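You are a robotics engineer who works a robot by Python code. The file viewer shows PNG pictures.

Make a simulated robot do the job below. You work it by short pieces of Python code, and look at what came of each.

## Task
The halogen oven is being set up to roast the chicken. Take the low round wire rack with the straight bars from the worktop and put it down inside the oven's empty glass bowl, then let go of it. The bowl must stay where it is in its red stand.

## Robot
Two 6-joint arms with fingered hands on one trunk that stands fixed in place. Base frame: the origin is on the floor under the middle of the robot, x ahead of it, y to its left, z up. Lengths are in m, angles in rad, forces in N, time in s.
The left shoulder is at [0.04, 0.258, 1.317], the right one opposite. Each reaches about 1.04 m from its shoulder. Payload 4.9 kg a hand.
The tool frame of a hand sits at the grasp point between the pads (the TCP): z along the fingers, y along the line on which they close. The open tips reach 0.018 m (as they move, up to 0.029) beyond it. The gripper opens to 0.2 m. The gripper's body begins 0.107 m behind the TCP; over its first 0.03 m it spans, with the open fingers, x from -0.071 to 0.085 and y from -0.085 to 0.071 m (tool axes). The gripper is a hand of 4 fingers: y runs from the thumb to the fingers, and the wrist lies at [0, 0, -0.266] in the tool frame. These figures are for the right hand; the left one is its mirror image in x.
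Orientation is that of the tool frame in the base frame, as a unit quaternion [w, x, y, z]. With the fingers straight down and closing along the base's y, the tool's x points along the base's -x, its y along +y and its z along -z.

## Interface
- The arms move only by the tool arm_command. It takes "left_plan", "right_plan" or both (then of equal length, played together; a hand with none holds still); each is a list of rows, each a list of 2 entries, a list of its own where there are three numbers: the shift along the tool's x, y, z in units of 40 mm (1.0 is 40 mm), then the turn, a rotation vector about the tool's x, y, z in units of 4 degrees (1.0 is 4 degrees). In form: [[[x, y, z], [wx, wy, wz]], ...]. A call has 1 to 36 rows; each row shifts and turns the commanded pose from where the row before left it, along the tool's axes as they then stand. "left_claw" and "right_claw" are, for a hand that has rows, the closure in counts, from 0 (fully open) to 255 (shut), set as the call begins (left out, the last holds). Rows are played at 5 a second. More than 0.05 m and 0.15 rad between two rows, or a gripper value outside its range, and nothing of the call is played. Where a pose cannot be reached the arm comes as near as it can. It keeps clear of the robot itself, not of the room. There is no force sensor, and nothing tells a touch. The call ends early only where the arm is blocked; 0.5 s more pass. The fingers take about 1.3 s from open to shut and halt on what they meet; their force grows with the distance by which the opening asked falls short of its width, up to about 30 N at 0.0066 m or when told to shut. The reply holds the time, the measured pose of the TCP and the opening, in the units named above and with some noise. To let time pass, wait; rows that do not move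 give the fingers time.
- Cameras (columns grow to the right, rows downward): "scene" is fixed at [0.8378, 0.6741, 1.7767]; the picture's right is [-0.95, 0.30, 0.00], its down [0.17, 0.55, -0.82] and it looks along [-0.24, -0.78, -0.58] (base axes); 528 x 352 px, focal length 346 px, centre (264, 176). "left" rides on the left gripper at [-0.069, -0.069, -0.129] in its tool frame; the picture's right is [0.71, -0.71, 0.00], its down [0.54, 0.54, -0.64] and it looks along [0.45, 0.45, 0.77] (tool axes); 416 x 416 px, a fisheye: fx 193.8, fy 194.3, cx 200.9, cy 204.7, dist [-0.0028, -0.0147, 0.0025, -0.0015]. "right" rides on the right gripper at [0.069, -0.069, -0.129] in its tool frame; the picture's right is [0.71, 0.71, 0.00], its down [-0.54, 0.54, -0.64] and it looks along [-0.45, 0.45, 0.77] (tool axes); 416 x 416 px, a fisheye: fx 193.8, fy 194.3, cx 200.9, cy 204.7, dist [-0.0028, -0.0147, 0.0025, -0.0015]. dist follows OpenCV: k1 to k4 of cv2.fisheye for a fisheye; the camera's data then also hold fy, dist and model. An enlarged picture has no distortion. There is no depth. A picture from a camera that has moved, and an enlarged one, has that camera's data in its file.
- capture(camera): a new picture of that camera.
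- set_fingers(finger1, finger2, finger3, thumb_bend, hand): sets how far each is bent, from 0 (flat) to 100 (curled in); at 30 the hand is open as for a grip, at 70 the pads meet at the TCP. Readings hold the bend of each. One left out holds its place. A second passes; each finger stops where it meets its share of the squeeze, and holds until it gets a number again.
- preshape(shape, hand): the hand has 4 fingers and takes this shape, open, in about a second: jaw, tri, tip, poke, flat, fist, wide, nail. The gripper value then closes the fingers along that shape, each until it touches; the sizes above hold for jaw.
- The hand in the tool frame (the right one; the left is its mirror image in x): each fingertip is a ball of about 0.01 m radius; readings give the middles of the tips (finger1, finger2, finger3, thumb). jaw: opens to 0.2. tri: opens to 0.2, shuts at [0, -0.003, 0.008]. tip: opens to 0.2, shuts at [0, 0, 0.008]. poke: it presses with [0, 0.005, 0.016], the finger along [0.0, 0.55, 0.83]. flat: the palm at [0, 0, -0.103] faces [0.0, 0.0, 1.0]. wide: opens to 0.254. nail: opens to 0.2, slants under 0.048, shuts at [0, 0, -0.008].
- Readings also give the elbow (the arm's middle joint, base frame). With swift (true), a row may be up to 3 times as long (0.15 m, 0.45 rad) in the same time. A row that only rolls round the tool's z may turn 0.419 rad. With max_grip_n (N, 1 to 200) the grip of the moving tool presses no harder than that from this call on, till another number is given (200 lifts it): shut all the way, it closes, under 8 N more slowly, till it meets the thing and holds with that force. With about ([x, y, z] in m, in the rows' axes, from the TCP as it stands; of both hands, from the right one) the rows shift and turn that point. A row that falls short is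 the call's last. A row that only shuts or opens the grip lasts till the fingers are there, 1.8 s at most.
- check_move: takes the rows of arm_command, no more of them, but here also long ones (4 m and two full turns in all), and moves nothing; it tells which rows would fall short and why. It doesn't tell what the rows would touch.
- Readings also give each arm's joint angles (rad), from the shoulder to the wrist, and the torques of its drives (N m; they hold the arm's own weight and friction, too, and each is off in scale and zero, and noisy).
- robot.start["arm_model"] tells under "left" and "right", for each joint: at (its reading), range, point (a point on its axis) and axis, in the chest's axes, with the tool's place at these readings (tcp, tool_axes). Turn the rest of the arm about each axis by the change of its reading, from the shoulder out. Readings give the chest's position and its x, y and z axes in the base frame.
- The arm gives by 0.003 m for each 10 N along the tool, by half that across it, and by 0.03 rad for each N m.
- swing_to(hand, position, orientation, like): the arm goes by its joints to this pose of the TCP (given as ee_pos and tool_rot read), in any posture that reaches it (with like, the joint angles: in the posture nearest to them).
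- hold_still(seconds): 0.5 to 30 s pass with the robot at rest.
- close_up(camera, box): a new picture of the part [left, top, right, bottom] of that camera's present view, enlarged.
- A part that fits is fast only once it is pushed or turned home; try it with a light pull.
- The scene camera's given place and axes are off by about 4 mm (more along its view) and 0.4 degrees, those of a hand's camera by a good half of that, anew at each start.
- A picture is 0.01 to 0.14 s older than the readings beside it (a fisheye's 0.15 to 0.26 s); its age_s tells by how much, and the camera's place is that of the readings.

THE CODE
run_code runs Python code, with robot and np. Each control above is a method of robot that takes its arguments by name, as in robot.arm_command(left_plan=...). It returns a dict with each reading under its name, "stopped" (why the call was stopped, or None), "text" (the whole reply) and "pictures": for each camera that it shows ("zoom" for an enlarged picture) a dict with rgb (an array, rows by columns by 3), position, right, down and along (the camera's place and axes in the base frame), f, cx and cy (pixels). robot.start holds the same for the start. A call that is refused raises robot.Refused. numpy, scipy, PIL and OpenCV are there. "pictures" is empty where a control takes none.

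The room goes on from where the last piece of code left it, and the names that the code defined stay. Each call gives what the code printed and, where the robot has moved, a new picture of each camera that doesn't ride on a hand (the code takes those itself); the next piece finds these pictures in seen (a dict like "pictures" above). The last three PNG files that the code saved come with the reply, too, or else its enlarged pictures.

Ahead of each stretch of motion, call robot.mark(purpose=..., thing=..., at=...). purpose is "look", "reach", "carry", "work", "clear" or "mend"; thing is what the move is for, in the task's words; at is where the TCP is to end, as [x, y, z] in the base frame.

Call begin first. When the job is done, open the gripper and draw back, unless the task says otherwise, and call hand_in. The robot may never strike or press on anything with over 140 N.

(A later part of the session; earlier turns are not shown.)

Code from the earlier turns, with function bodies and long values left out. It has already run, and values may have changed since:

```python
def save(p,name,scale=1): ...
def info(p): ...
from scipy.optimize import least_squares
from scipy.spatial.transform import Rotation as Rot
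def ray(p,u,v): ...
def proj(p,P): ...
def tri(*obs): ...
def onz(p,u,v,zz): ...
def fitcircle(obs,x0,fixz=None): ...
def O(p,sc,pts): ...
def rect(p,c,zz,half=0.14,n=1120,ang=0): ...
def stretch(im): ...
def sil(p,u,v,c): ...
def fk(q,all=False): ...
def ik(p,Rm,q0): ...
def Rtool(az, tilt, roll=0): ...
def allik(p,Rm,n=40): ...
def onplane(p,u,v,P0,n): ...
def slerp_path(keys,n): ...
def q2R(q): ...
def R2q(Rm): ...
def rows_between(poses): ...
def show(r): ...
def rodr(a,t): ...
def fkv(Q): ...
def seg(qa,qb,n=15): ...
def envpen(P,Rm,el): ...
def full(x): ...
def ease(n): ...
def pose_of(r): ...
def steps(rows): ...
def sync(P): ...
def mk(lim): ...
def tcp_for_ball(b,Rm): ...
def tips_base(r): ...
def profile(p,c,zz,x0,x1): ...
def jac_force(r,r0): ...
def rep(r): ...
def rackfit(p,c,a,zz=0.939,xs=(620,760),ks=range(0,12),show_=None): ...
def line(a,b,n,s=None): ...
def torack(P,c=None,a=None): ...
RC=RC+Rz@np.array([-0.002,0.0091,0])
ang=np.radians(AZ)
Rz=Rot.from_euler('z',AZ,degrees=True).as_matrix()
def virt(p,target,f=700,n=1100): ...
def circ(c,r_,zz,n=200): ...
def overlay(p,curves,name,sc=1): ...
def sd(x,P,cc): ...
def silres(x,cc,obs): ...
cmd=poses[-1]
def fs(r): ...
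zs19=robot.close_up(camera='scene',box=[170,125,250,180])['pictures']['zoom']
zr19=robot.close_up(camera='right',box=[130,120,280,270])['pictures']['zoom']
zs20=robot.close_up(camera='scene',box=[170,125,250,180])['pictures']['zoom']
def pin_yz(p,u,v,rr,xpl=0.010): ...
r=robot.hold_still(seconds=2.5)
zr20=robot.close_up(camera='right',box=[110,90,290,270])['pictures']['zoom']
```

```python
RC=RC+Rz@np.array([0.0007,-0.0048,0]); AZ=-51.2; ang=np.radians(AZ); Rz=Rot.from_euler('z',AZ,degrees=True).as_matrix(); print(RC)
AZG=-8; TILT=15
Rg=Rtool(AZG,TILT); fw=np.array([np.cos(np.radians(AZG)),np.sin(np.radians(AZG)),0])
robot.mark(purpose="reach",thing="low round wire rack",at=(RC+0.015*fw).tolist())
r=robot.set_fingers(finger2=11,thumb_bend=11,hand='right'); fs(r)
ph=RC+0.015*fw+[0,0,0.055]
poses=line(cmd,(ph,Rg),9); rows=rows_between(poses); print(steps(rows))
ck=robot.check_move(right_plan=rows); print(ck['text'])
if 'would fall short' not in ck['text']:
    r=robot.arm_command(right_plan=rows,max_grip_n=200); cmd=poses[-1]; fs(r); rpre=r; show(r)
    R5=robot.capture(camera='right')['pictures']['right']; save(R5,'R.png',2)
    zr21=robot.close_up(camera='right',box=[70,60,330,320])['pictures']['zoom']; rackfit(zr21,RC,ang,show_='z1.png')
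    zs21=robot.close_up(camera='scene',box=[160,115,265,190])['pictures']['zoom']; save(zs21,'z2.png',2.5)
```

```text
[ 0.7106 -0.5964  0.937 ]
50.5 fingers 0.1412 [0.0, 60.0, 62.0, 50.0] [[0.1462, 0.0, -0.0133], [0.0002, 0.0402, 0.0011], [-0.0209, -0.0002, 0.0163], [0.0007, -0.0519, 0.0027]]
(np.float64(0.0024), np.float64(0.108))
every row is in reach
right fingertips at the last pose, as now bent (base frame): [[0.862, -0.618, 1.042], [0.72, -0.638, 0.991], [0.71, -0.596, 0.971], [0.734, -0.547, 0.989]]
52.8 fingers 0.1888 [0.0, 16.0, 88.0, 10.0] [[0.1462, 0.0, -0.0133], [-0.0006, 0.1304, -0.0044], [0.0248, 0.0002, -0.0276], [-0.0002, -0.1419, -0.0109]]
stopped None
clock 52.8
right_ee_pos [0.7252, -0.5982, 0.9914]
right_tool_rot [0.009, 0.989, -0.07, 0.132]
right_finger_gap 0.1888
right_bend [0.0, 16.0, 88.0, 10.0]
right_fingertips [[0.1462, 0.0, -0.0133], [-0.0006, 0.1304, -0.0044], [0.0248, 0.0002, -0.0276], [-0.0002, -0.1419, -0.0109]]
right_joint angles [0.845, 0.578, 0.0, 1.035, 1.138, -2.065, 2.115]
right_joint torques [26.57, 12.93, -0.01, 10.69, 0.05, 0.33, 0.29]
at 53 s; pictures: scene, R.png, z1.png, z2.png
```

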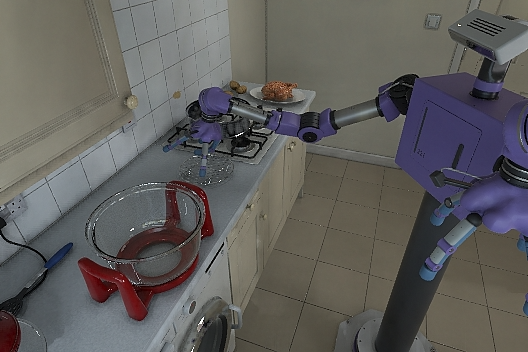

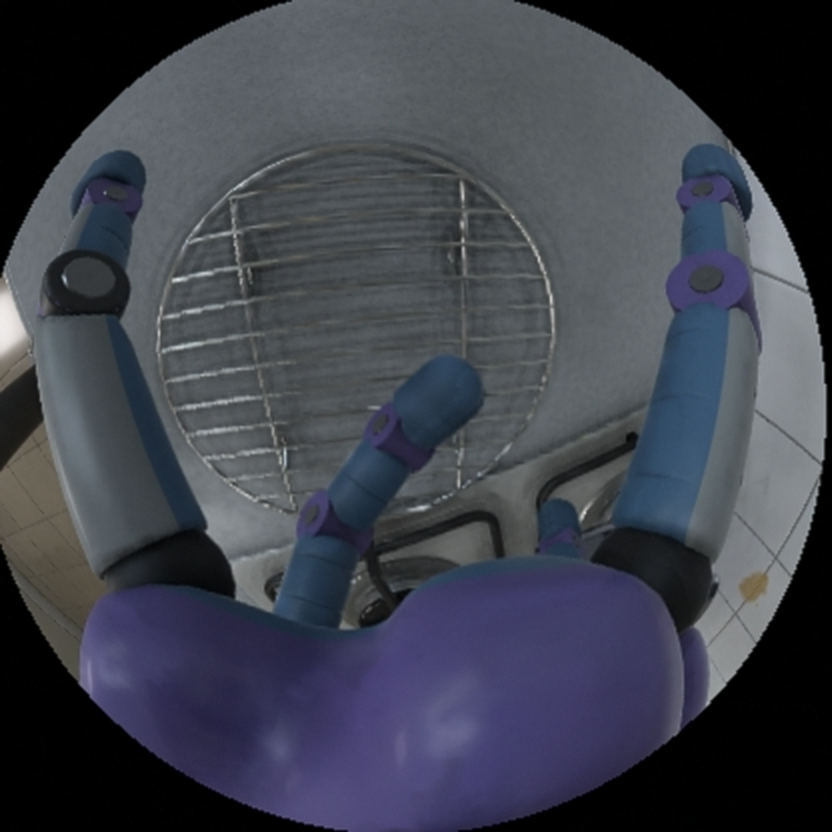

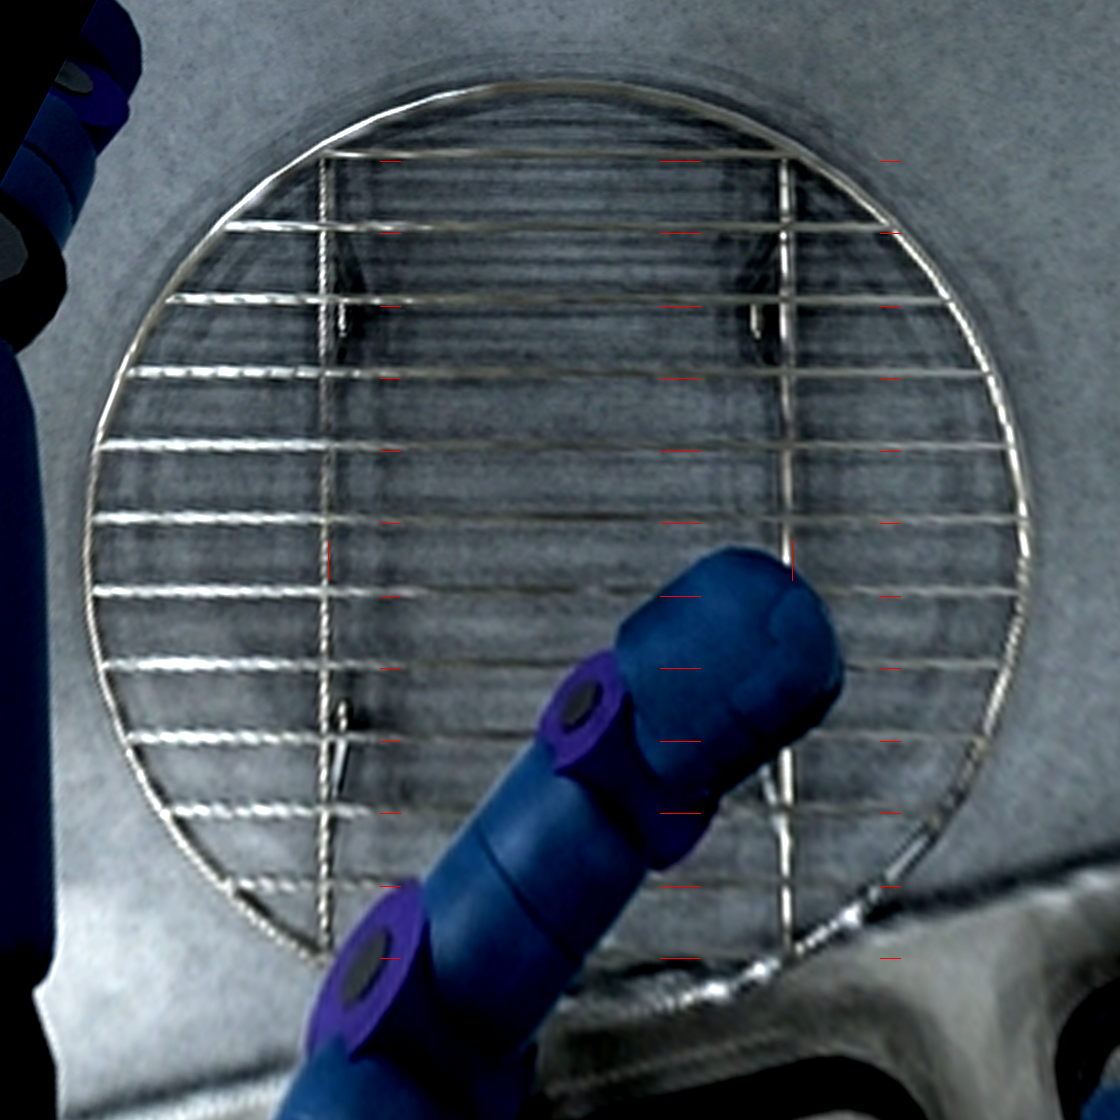

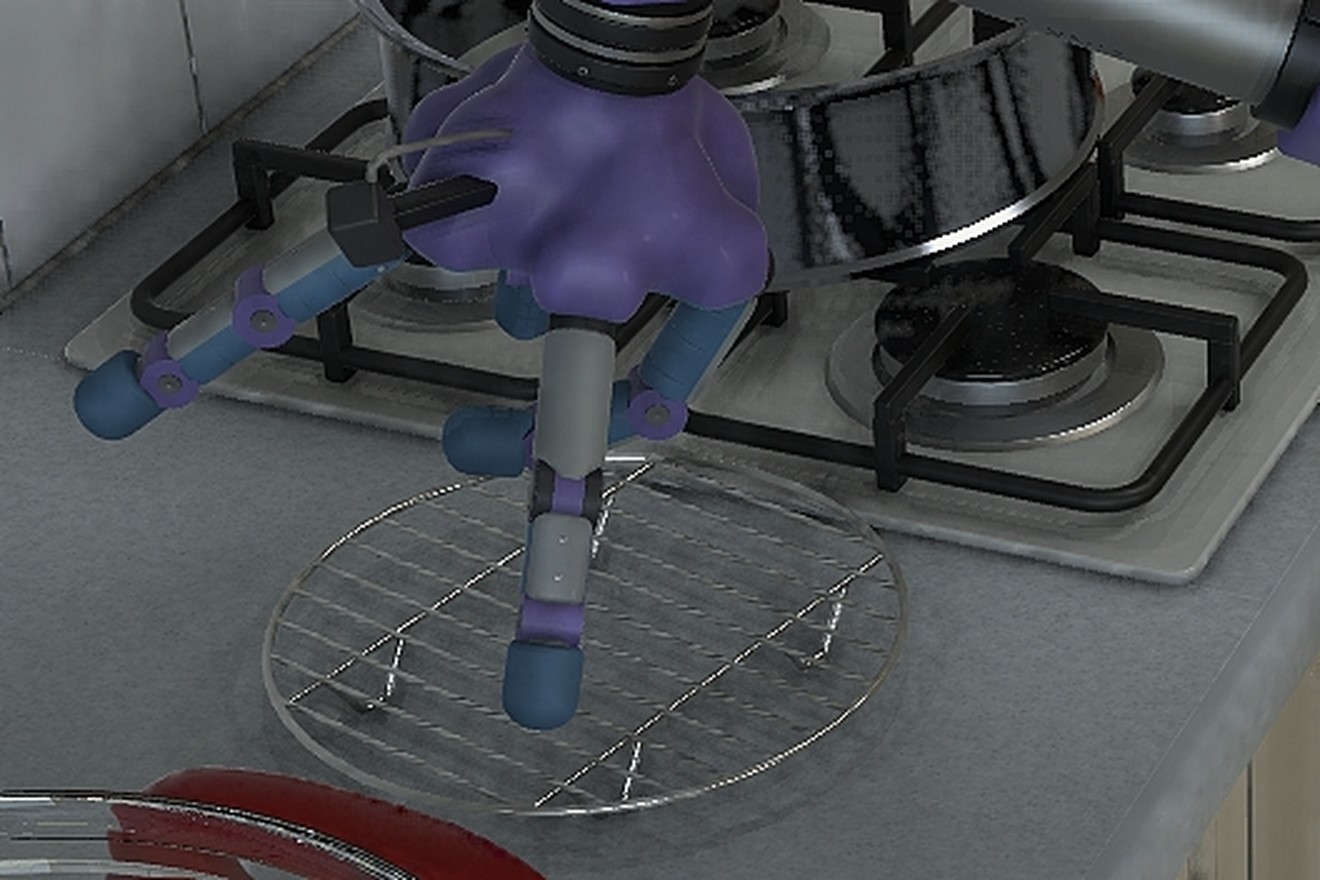

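```python
RC=RC+Rz@np.array([-0.0005,0.001,0])
r=robot.set_fingers(finger1=33,thumb_bend=15,hand='right'); fs(r)
Rgz=Rot.from_euler('z',AZG,degrees=True).as_matrix()
def tg(r): return (tips_base(r)-RC)@Rgz
print(tg(r))
```

```text
54.2 fingers 0.1654 [25.0, 11.0, 98.0, 14.0] [[0.1181, 0.0003, 0.0054], [-0.0003, 0.1368, -0.0089], [0.0273, 0.0, -0.0518], [-0.0001, -0.136, -0.007]]
[[ 0.1296 -0.0016  0.0801]
 [ 0.0114 -0.1379  0.0627]
 [ 0.027  -0.0011  0.1114]
 [ 0.0125  0.1349  0.0611]]
at 54 s; pictures: scene
```

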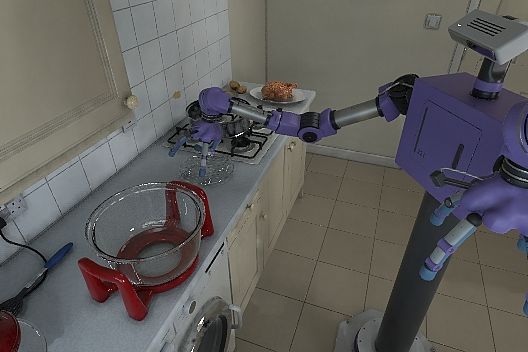

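```python
lf=np.array([-fw[1],fw[0],0])
pg=cmd[0]+0.0075*fw+0.001*lf; pg[2]=0.9372
poses=line(cmd,(pg,Rg),6)
r=robot.arm_command(right_plan=rows_between(poses)); cmd=poses[-1]; fs(r); print(tg(r)); print(pose_of(r)[0]-cmd[0],jac_force(r,rpre).round(1)); rg0=r
zs22=robot.close_up(camera='scene',box=[165,135,250,192])['pictures']['zoom']; save(zs22,'z2.png',2.5)
R6=robot.capture(camera='right')['pictures']['right']; save(R6,'R.png',2)
```

```text
55.8 fingers 0.1569 [33.0, 11.0, 100.0, 17.0] [[0.1026, -0.0001, 0.0082], [-0.0003, 0.1368, -0.0089], [0.0259, -0.0002, -0.0572], [-0.0002, -0.1373, -0.0069]]
[[ 0.1234 -0.      0.0187]
 [ 0.0194 -0.1367  0.0083]
 [ 0.0324  0.0002  0.0619]
 [ 0.0205  0.1374  0.0066]]
[ 0.0001  0.0001 -0.0003] [ 0.2 -0.6 -0.5]
at 56 s; pictures: scene, z2.png, R.png
```

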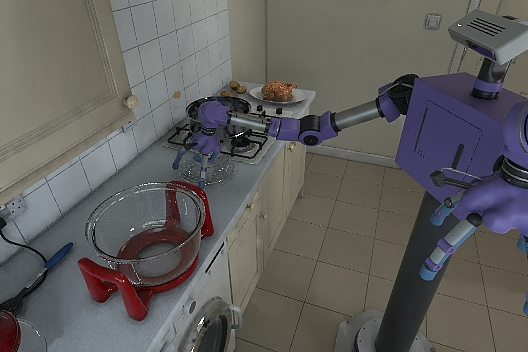

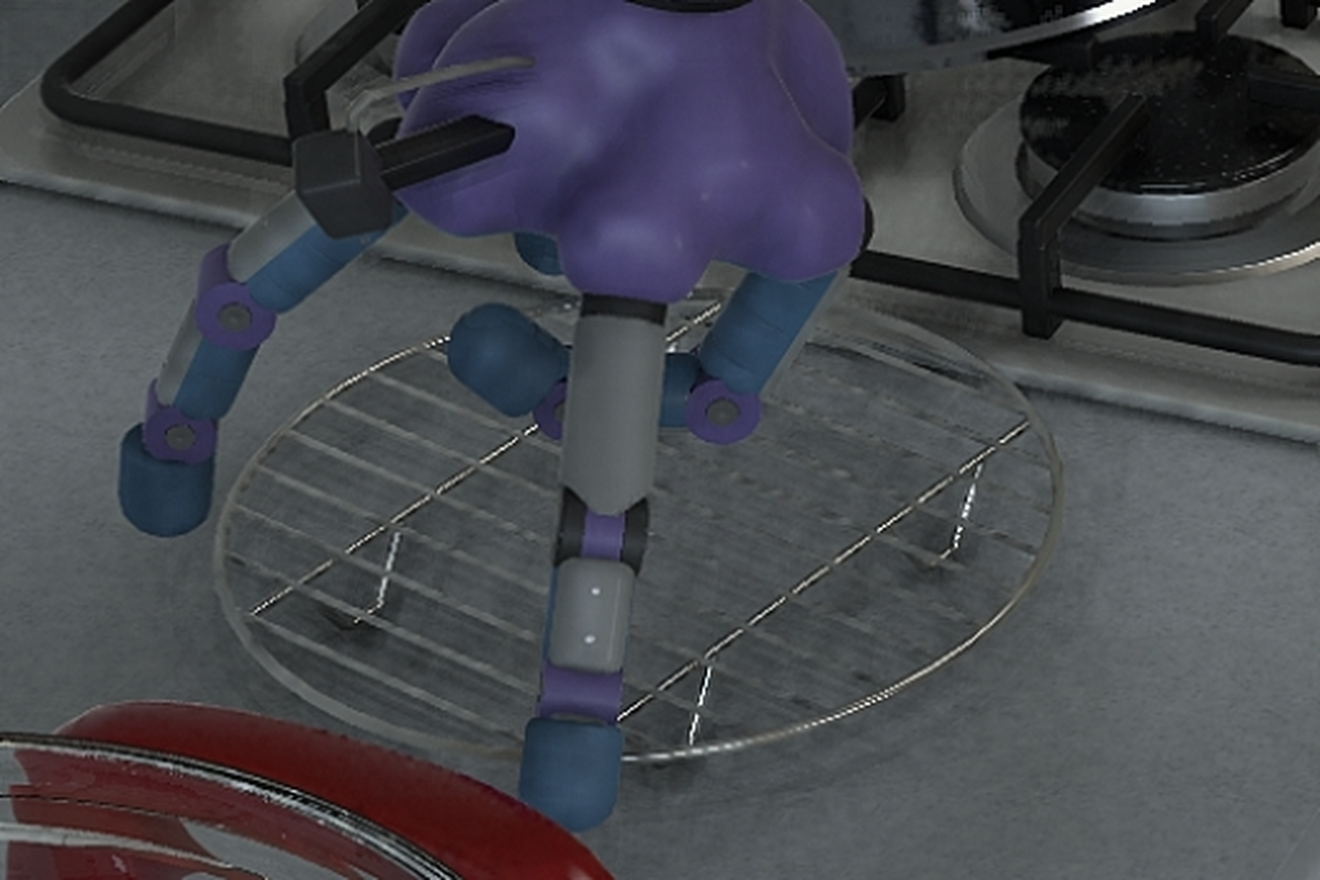

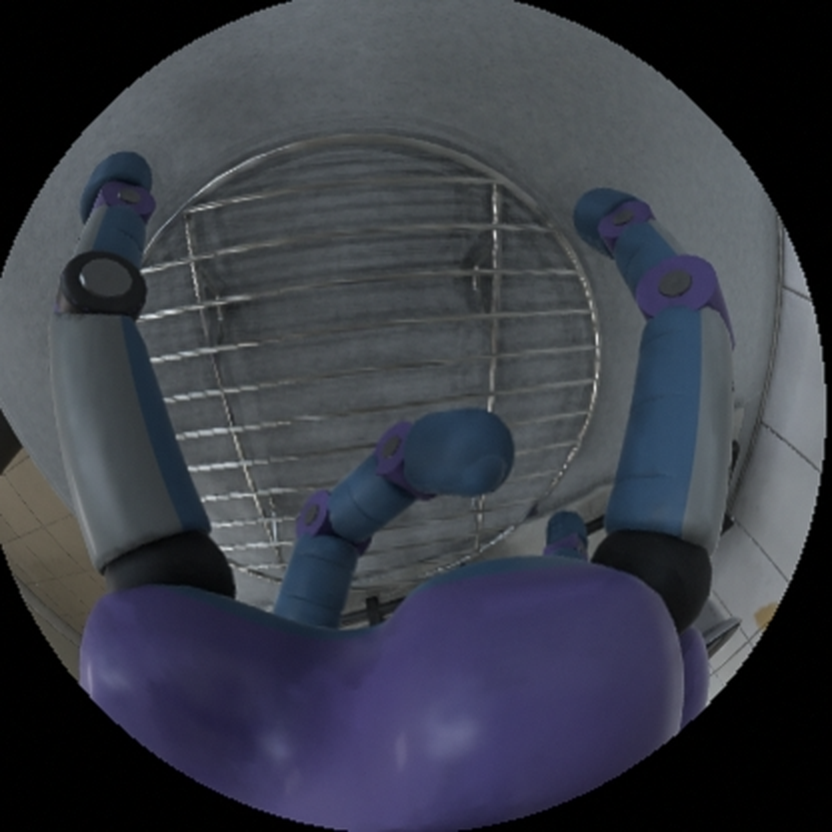

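```python
r=robot.set_fingers(finger1=36,finger2=36,thumb_bend=36,hand='right'); fs(r); print(tg(r)); print(pose_of(r)[0]-cmd[0],jac_force(r,rg0).round(1))
zs23=robot.close_up(camera='scene',box=[165,135,250,192])['pictures']['zoom']; save(zs23,'z2.png',2.5)
R7=robot.capture(camera='right')['pictures']['right']; save(R7,'R.png',2)
zr23=robot.close_up(camera='right',box=[35,70,115,150])['pictures']['zoom']; save(zr23,'z1.png',2)
```

```text
57.1 fingers 0.111 [36.0, 21.0, 100.0, 45.0] [[0.0948, 0.0008, 0.0087], [0.0006, 0.1237, 0.0003], [0.0259, -0.0002, -0.0572], [-0.0004, -0.0839, 0.0109]]
[[ 0.1167 -0.0015  0.021 ]
 [ 0.0231 -0.1243  0.0062]
 [ 0.0327  0.0006  0.0662]
 [ 0.0258  0.0831 -0.0078]]
[ 0.0007 -0.0007  0.004 ] [-1.4 -1.   6.7]
at 57 s; pictures: scene, z2.png, R.png, z1.png
```

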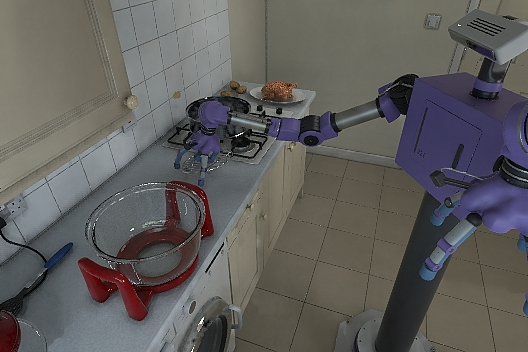

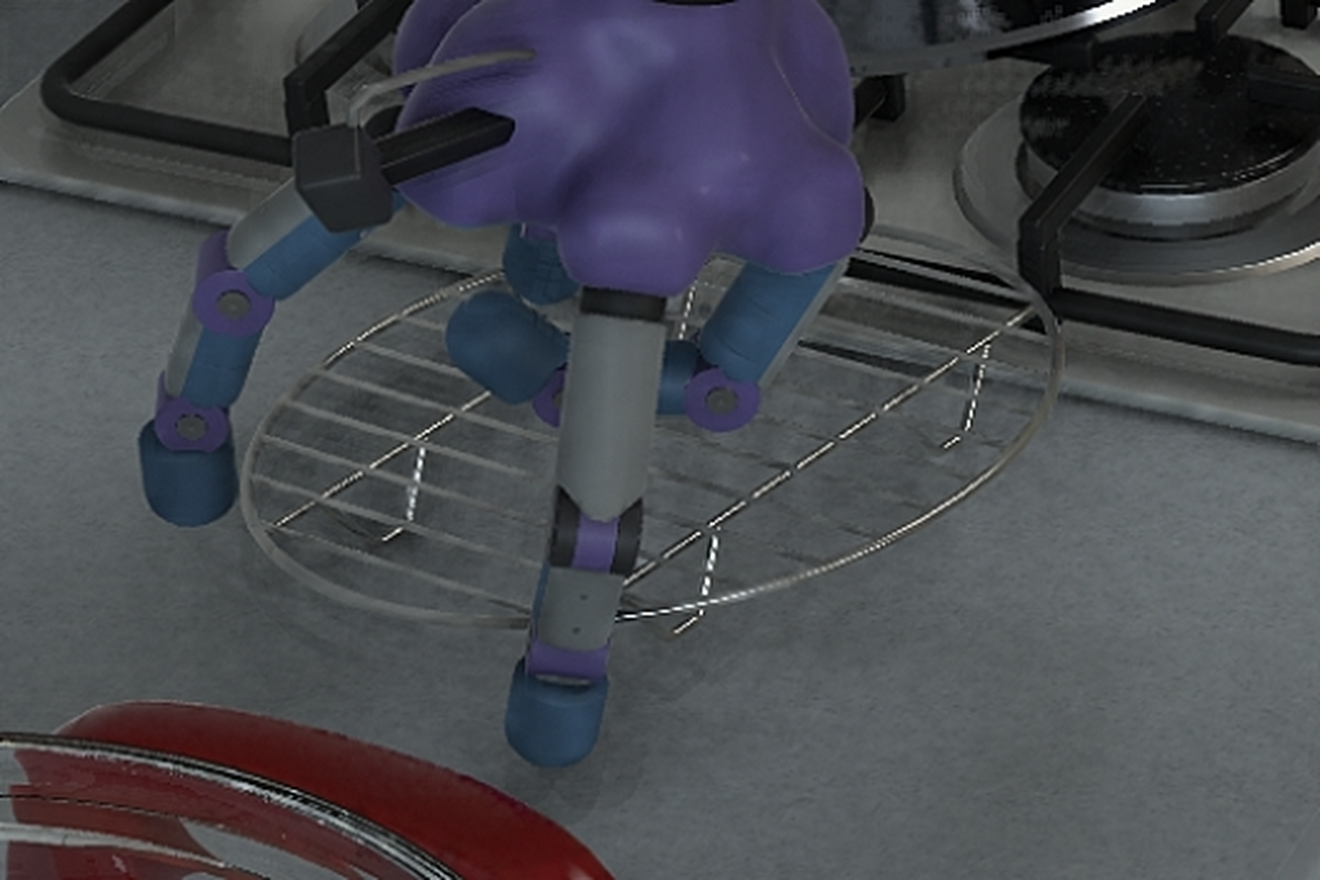

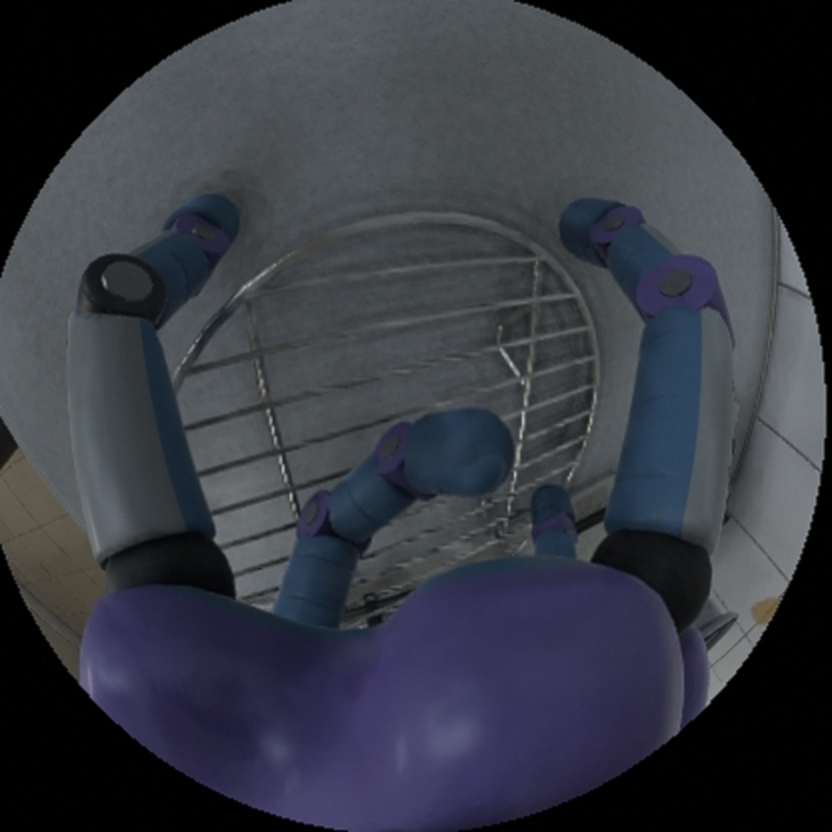

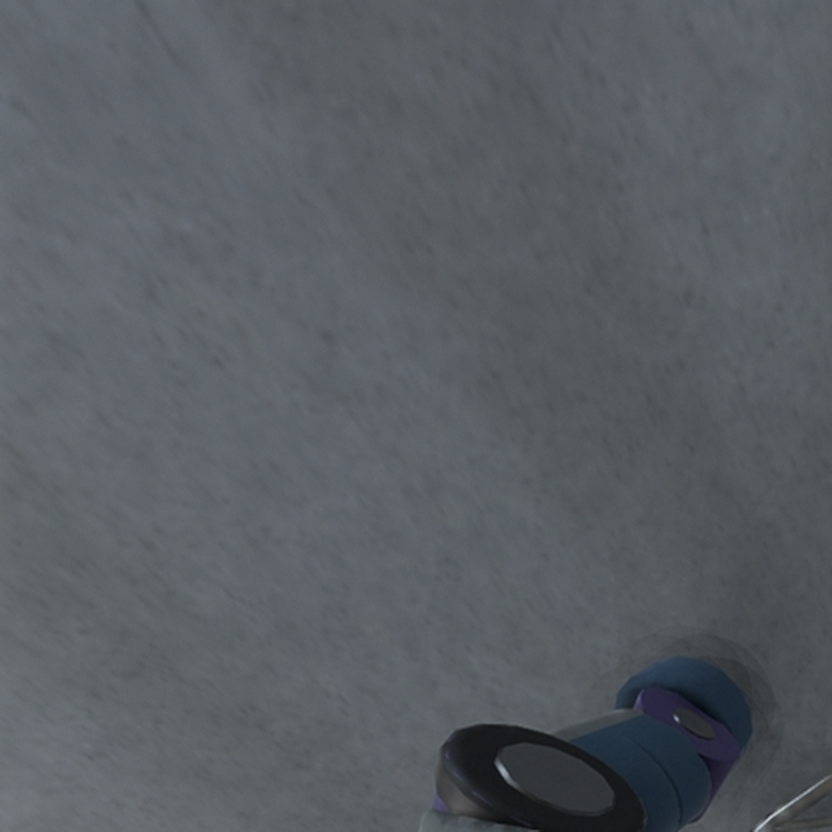

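```python
zr23b=robot.close_up(camera='right',box=[60,80,330,330])['pictures']['zoom']; save(zr23b,'z1.png',2.5)
zr23c=robot.close_up(camera='right',box=[225,205,315,295])['pictures']['zoom']; save(zr23c,'z3.png',2)
# rack model and pose fit
def rack_pts():
    C=[];R_=0.1166;t=np.linspace(0,2*np.pi,160);C.append(np.c_[R_*np.cos(t),R_*np.sin(t),0*t])
    for k in range(12):
        y=(k-5.5)*0.01812;h=np.sqrt(R_**2-y*y);C.append(np.c_[np.linspace(-h,h,25),np.full(25,y),np.zeros(25)])
    for x in (-0.058,0.058): C.append(np.c_[np.full(40,x),np.linspace(-.1,.1,40),np.full(40,-0.002)])
    return np.concatenate(C)
RK=rack_pts()
def fitrack(corr,ringobs,x0):
    def res(x):
        Rm=Rot.from_rotvec(x[3:]).as_matrix();out=[]
        for P,(p,u,v) in corr:
            o,d=ray(p,u,v);W=Rm@np.array(P)+x[:3]-o;out+=list(W-d*(W@d))
        for p,u,v in ringobs:
            o,d=ray(p,u,v);n=Rm[:,2];W=o+d*((x[:3]-o)@n)/(d@n);out.append((np.linalg.norm(W-x[:3])-0.1166)*0.7)
        return np.array(out)
    s=least_squares(res,x0);return s.x,np.abs(s.fun).max()
def o1(p,sc,u,v): return (p,(u+.5)/sc-.5,(v+.5)/sc-.5)
corr=[((0.058,0.1,-0.002),o1(zs23,2.5,275,526)),((-0.058,-0.1,-0.002),o1(zs23,2.5,1033,312)),((-0.058,0.057,-0.027),o1(zs23,2.5,688,624)),((-0.058,-0.057,-0.027),o1(zs23,2.5,953,441)),((0.058,0.057,-0.027),o1(zs23,2.5,395,535))]
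ringo=O(zs23,2.5,[(248,480),(290,395),(400,318),(870,230),(980,262),(1058,350),(1020,450),(900,532),(750,592),(450,620),(310,580)])
x,e=fitrack(corr,ringo,np.r_[RC,0,0,ang]); print(x,e,Rot.from_rotvec(x[3:]).as_matrix()[:,2]@Rgz,(x[:3]-RC)@Rgz)
corr=[((0.058,0.1,-0.002),o1(R7,2,538,260)),((-0.058,0.1,-0.002),o1(R7,2,249,297))]
ringo=O(R7,2,[(180,378),(215,320),(300,248),(420,216),(510,235),(570,285),(597,360),(590,430),(575,478)])
x2,e=fitrack(corr,ringo,x); print(x2,e,Rot.from_rotvec(x2[3:]).as_matrix()[:,2]@Rgz,(x2[:3]-RC)@Rgz)
```

```text
[ 0.6942 -0.6411  0.935   0.058   0.1121 -0.9126] 0.001955344566698901 [ 0.0851 -0.0868  0.9926] [-0.0103 -0.0476 -0.002 ]
[ 0.7025 -0.6342  0.9578  0.1002  0.2878 -0.8952] 0.0011512831528329506 [ 0.2318 -0.1749  0.9569] [-0.003  -0.0396  0.0208]
at 57 s; pictures: z1.png, z3.png
```

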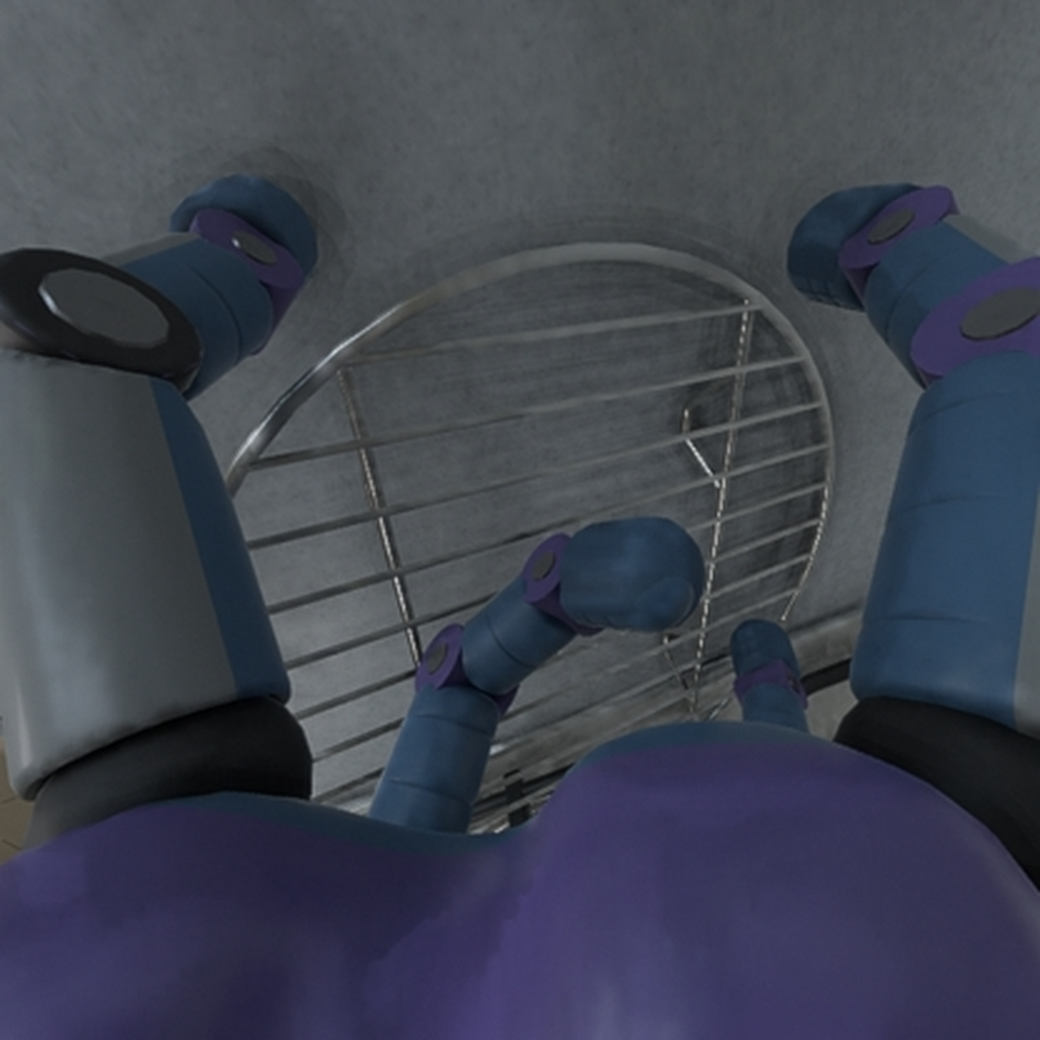

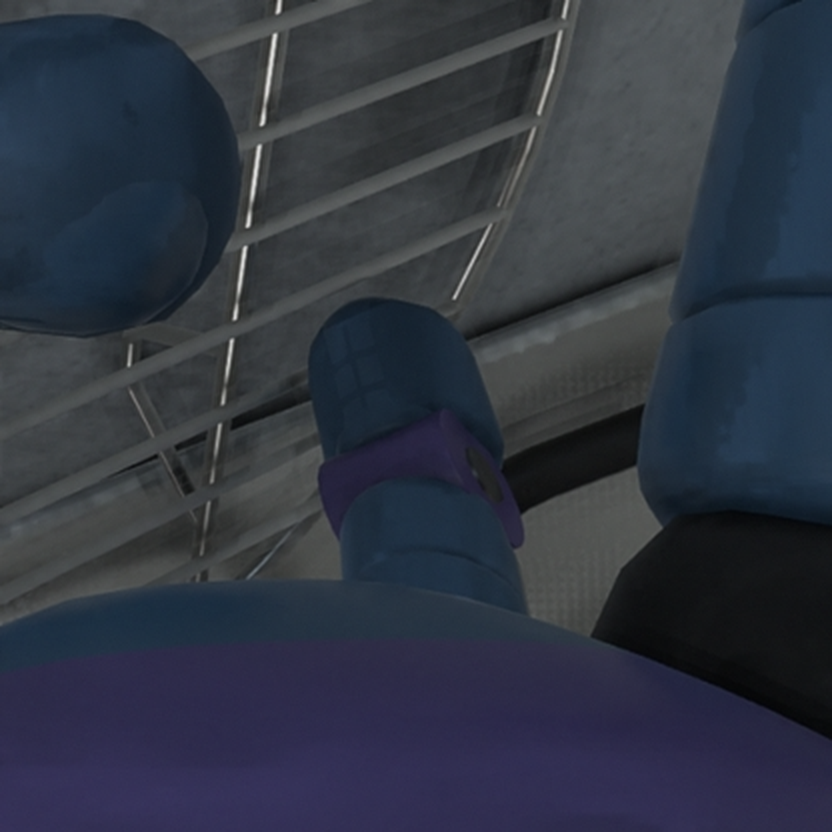

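```python
robot.mark(purpose="mend",thing="low round wire rack",at=(cmd[0]+0.035*lf+[0,0,0.02]).tolist())
r=robot.set_fingers(thumb_bend=13,hand='right'); fs(r); print(tg(r)); print(pose_of(r)[0]-cmd[0],jac_force(r,rg0).round(1))
zs24=robot.close_up(camera='scene',box=[165,135,250,192])['pictures']['zoom']; save(zs24,'z2.png',2.5)
R8=robot.capture(camera='right')['pictures']['right']; save(R8,'R.png',2)
```

```text
58.7 fingers 0.1562 [36.0, 26.0, 100.0, 15.0] [[0.0948, 0.0008, 0.0087], [0.0024, 0.1162, 0.0041], [0.0259, -0.0002, -0.0572], [0.0005, -0.141, -0.0106]]
[[ 0.116  -0.0019  0.0188]
 [ 0.0251 -0.1172  0.0008]
 [ 0.0322  0.0002  0.0644]
 [ 0.0204  0.1402  0.0106]]
[-0.0001 -0.0009  0.0022] [-1.4 -1.3  4.2]
at 59 s; pictures: scene, z2.png, R.png
```

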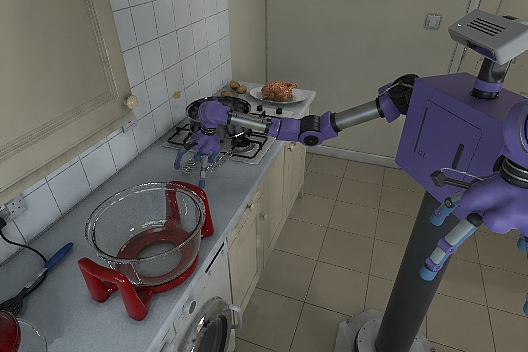

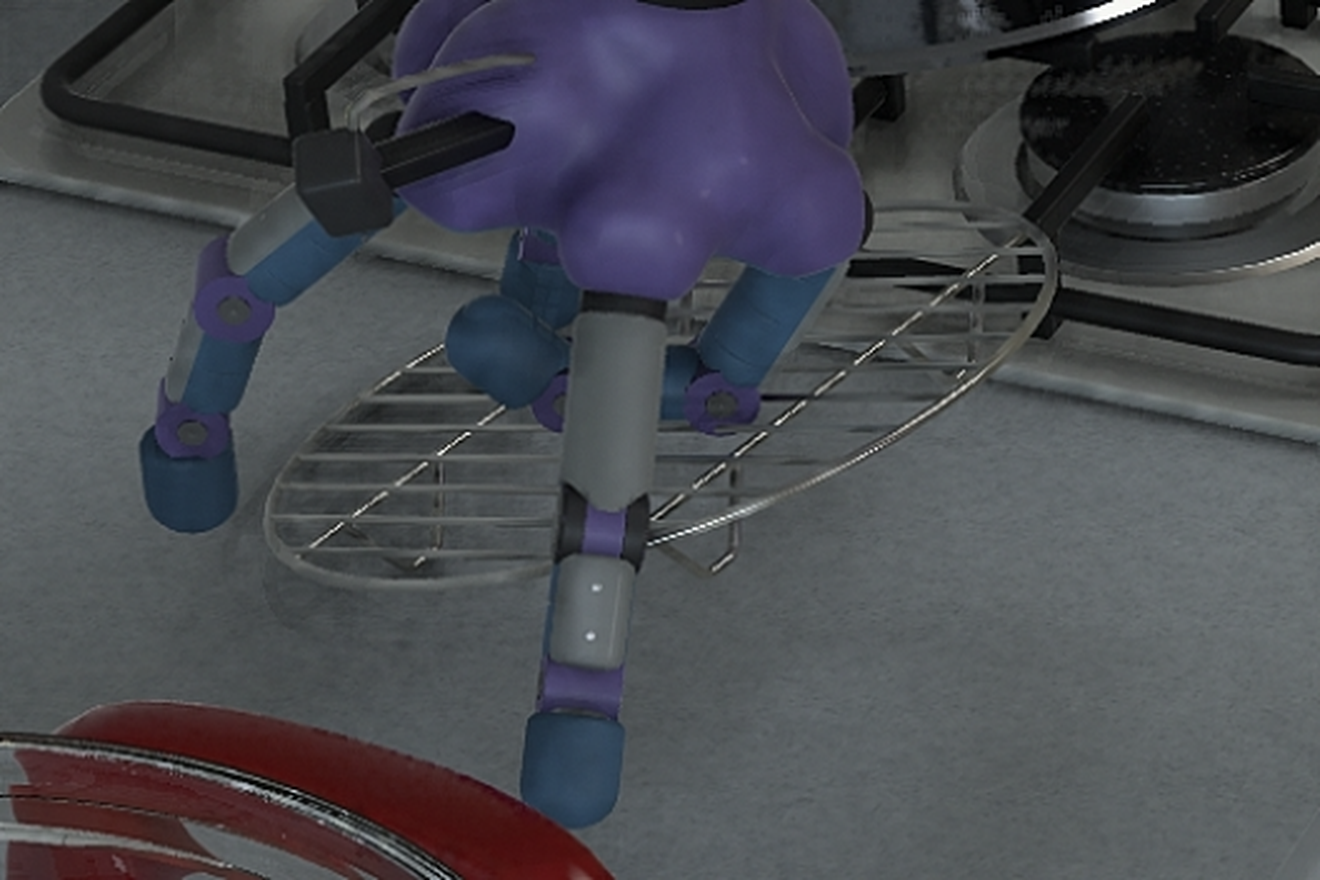

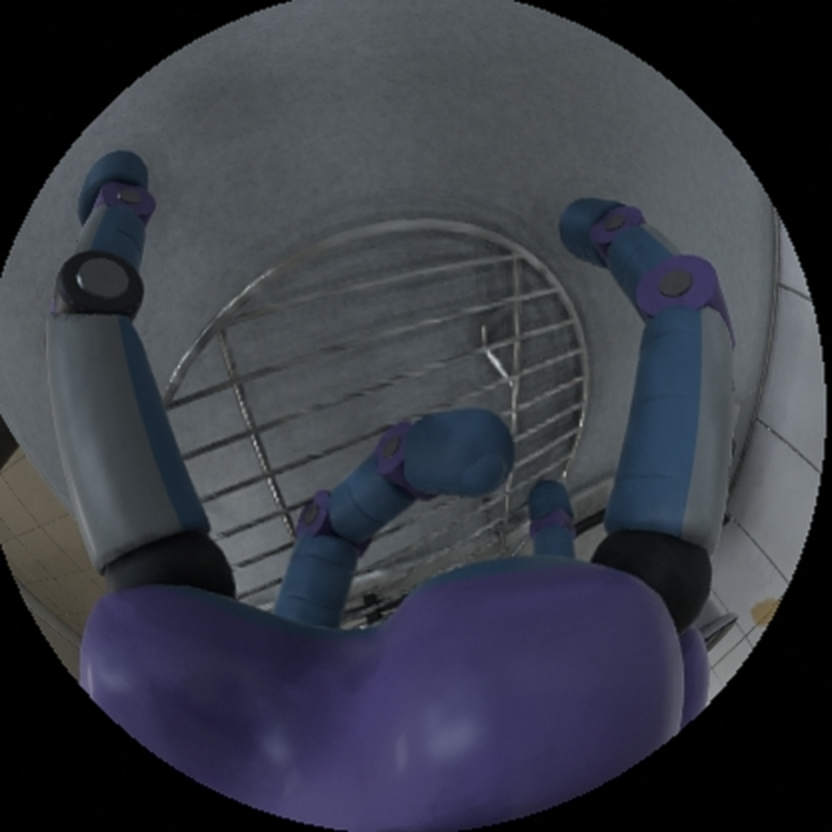

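```python
path=[(0,0,0),(0.001,0.005,0.002),(0.003,0.015,0.004),(0.005,0.027,0.005),(0.007,0.036,0.006),(0.008,0.040,0.008),(0.008,0.040,0.011),(0.008,0.040,0.014),(0.008,0.040,0.018),(0.008,0.038,0.024),(0.008,0.034,0.032)]
poses=[(cmd[0]+a*fw+b*lf+[0,0,c_],cmd[1]) for a,b,c_ in path]
r=robot.arm_command(right_plan=rows_between(poses)); cmd=poses[-1]; fs(r); print(tg(r)); print(pose_of(r)[0]-cmd[0],jac_force(r,rg0).round(1))
zs25=robot.close_up(camera='scene',box=[165,135,250,192])['pictures']['zoom']; save(zs25,'z2.png',2.5)
R9=robot.capture(camera='right')['pictures']['right']; save(R9,'R.png',2)
zr25=robot.close_up(camera='right',box=[70,60,330,320])['pictures']['zoom']; rackfit(zr25,RC,ang,show_='z1.png')
```

```text
61.0 fingers 0.1572 [36.0, 39.0, 100.0, 15.0] [[0.0948, 0.0008, 0.0087], [0.0012, 0.0849, 0.0123], [0.0259, -0.0002, -0.0572], [-0.0001, -0.1416, -0.0112]]
[[ 0.1243  0.0326  0.0494]
 [ 0.0346 -0.0512  0.0214]
 [ 0.0405  0.034   0.0949]
 [ 0.028   0.1754  0.0435]]
[ 0.0003 -0.0002  0.0007] [-1.3 -1.1 -0.2]
at 61 s; pictures: scene, z2.png, R.png, z1.png
```

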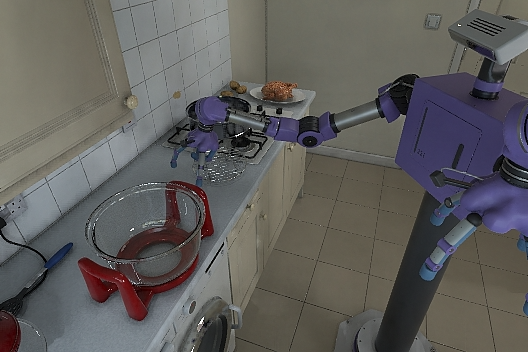

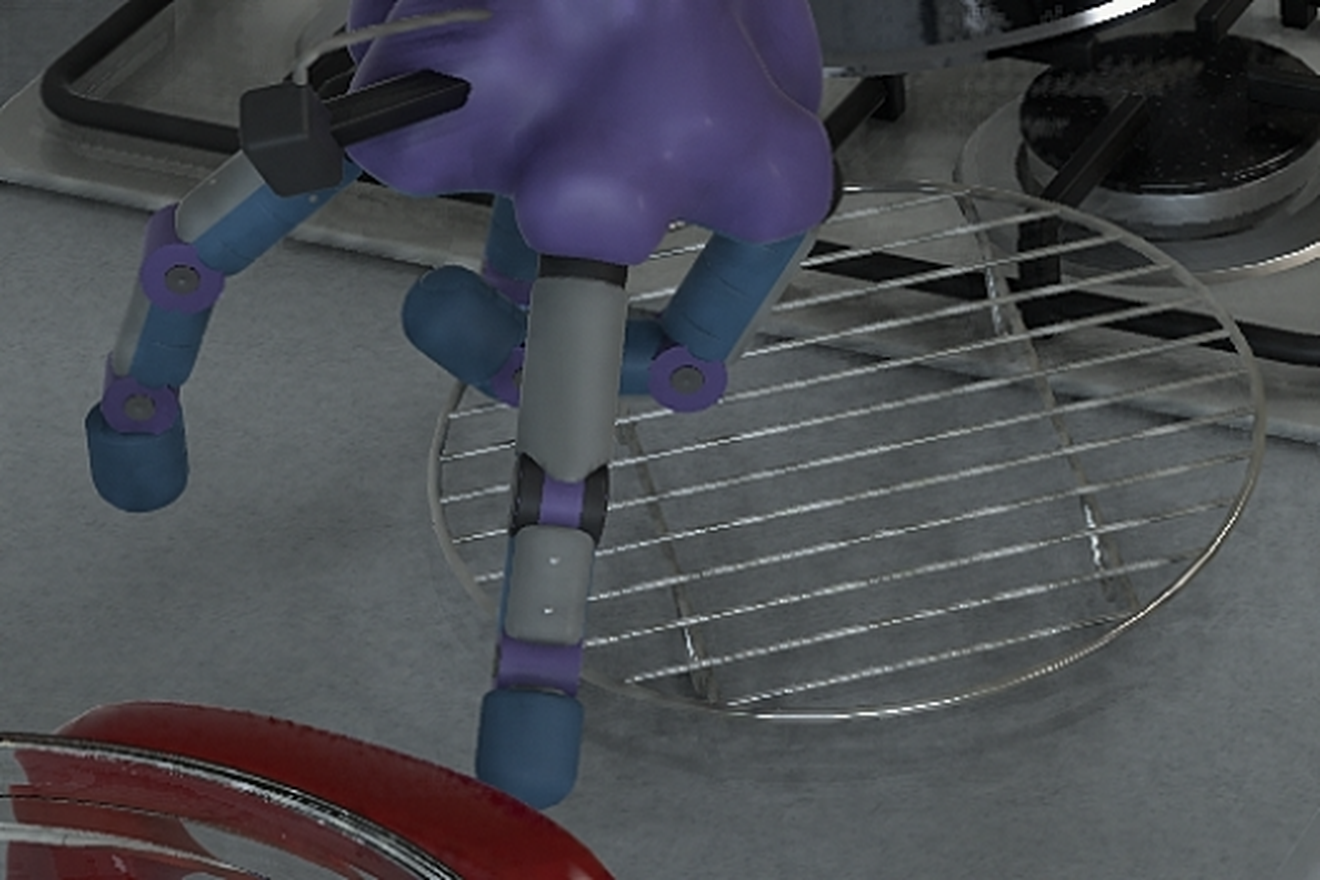

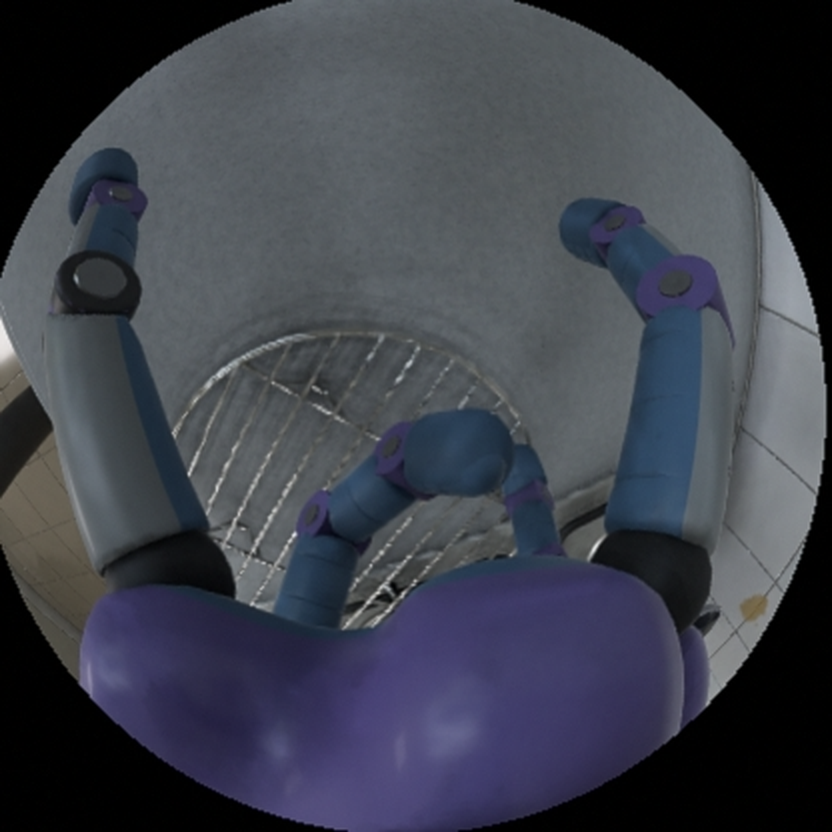

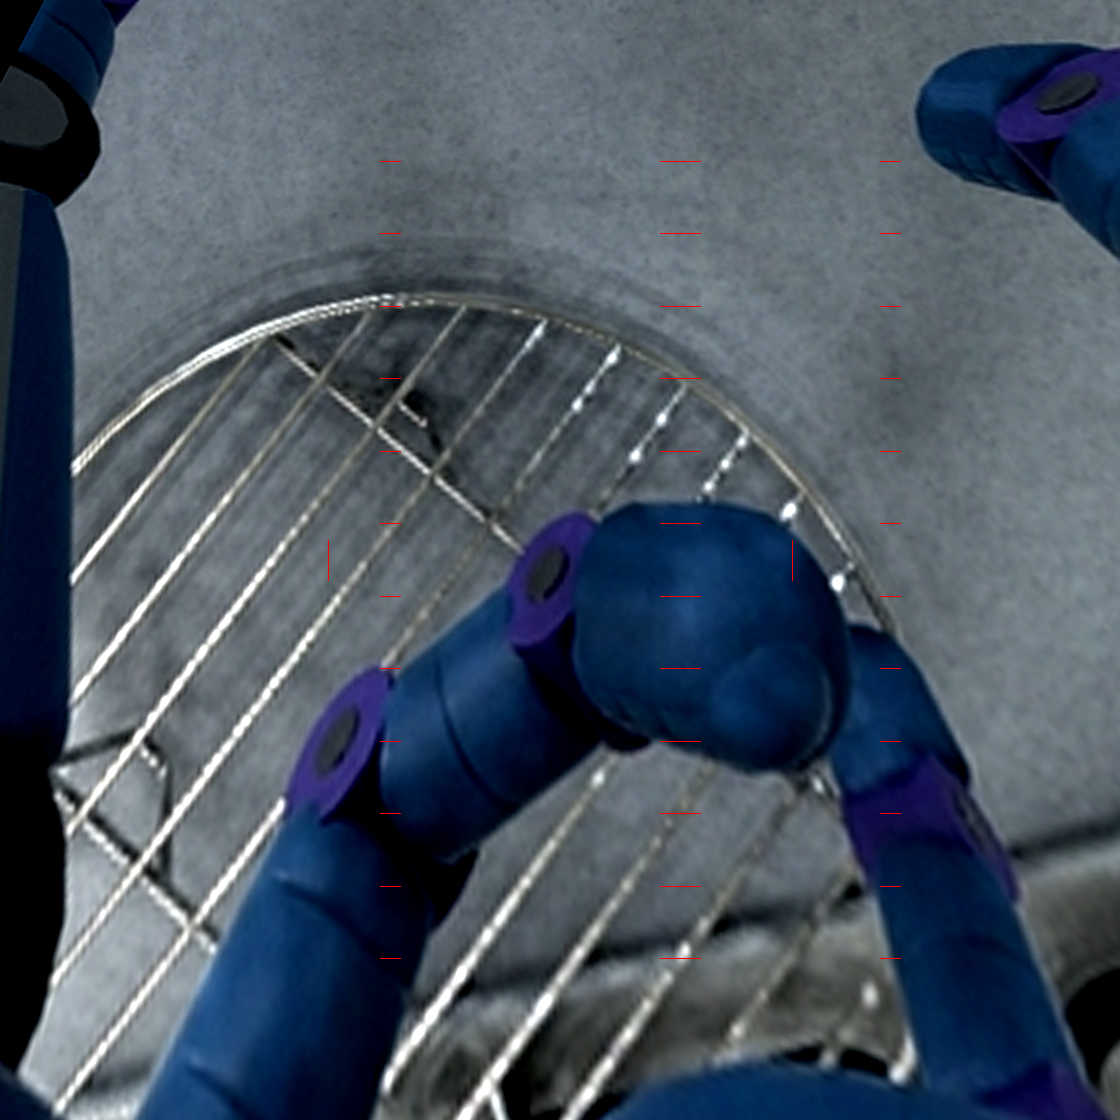

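```python
zs26=robot.close_up(camera='scene',box=[185,138,255,186])['pictures']['zoom']; save(zs26,'z2.png',2.5)
zr26=robot.close_up(camera='right',box=[80,155,280,335])['pictures']['zoom']; save(zr26,'z1.png',2.5)
S26=robot.close_up(camera='scene',box=[150,90,300,200])['pictures']['zoom']; save(S26,'z3.png',2.5)
```

```text
at 61 s; pictures: z2.png, z1.png, z3.png
```

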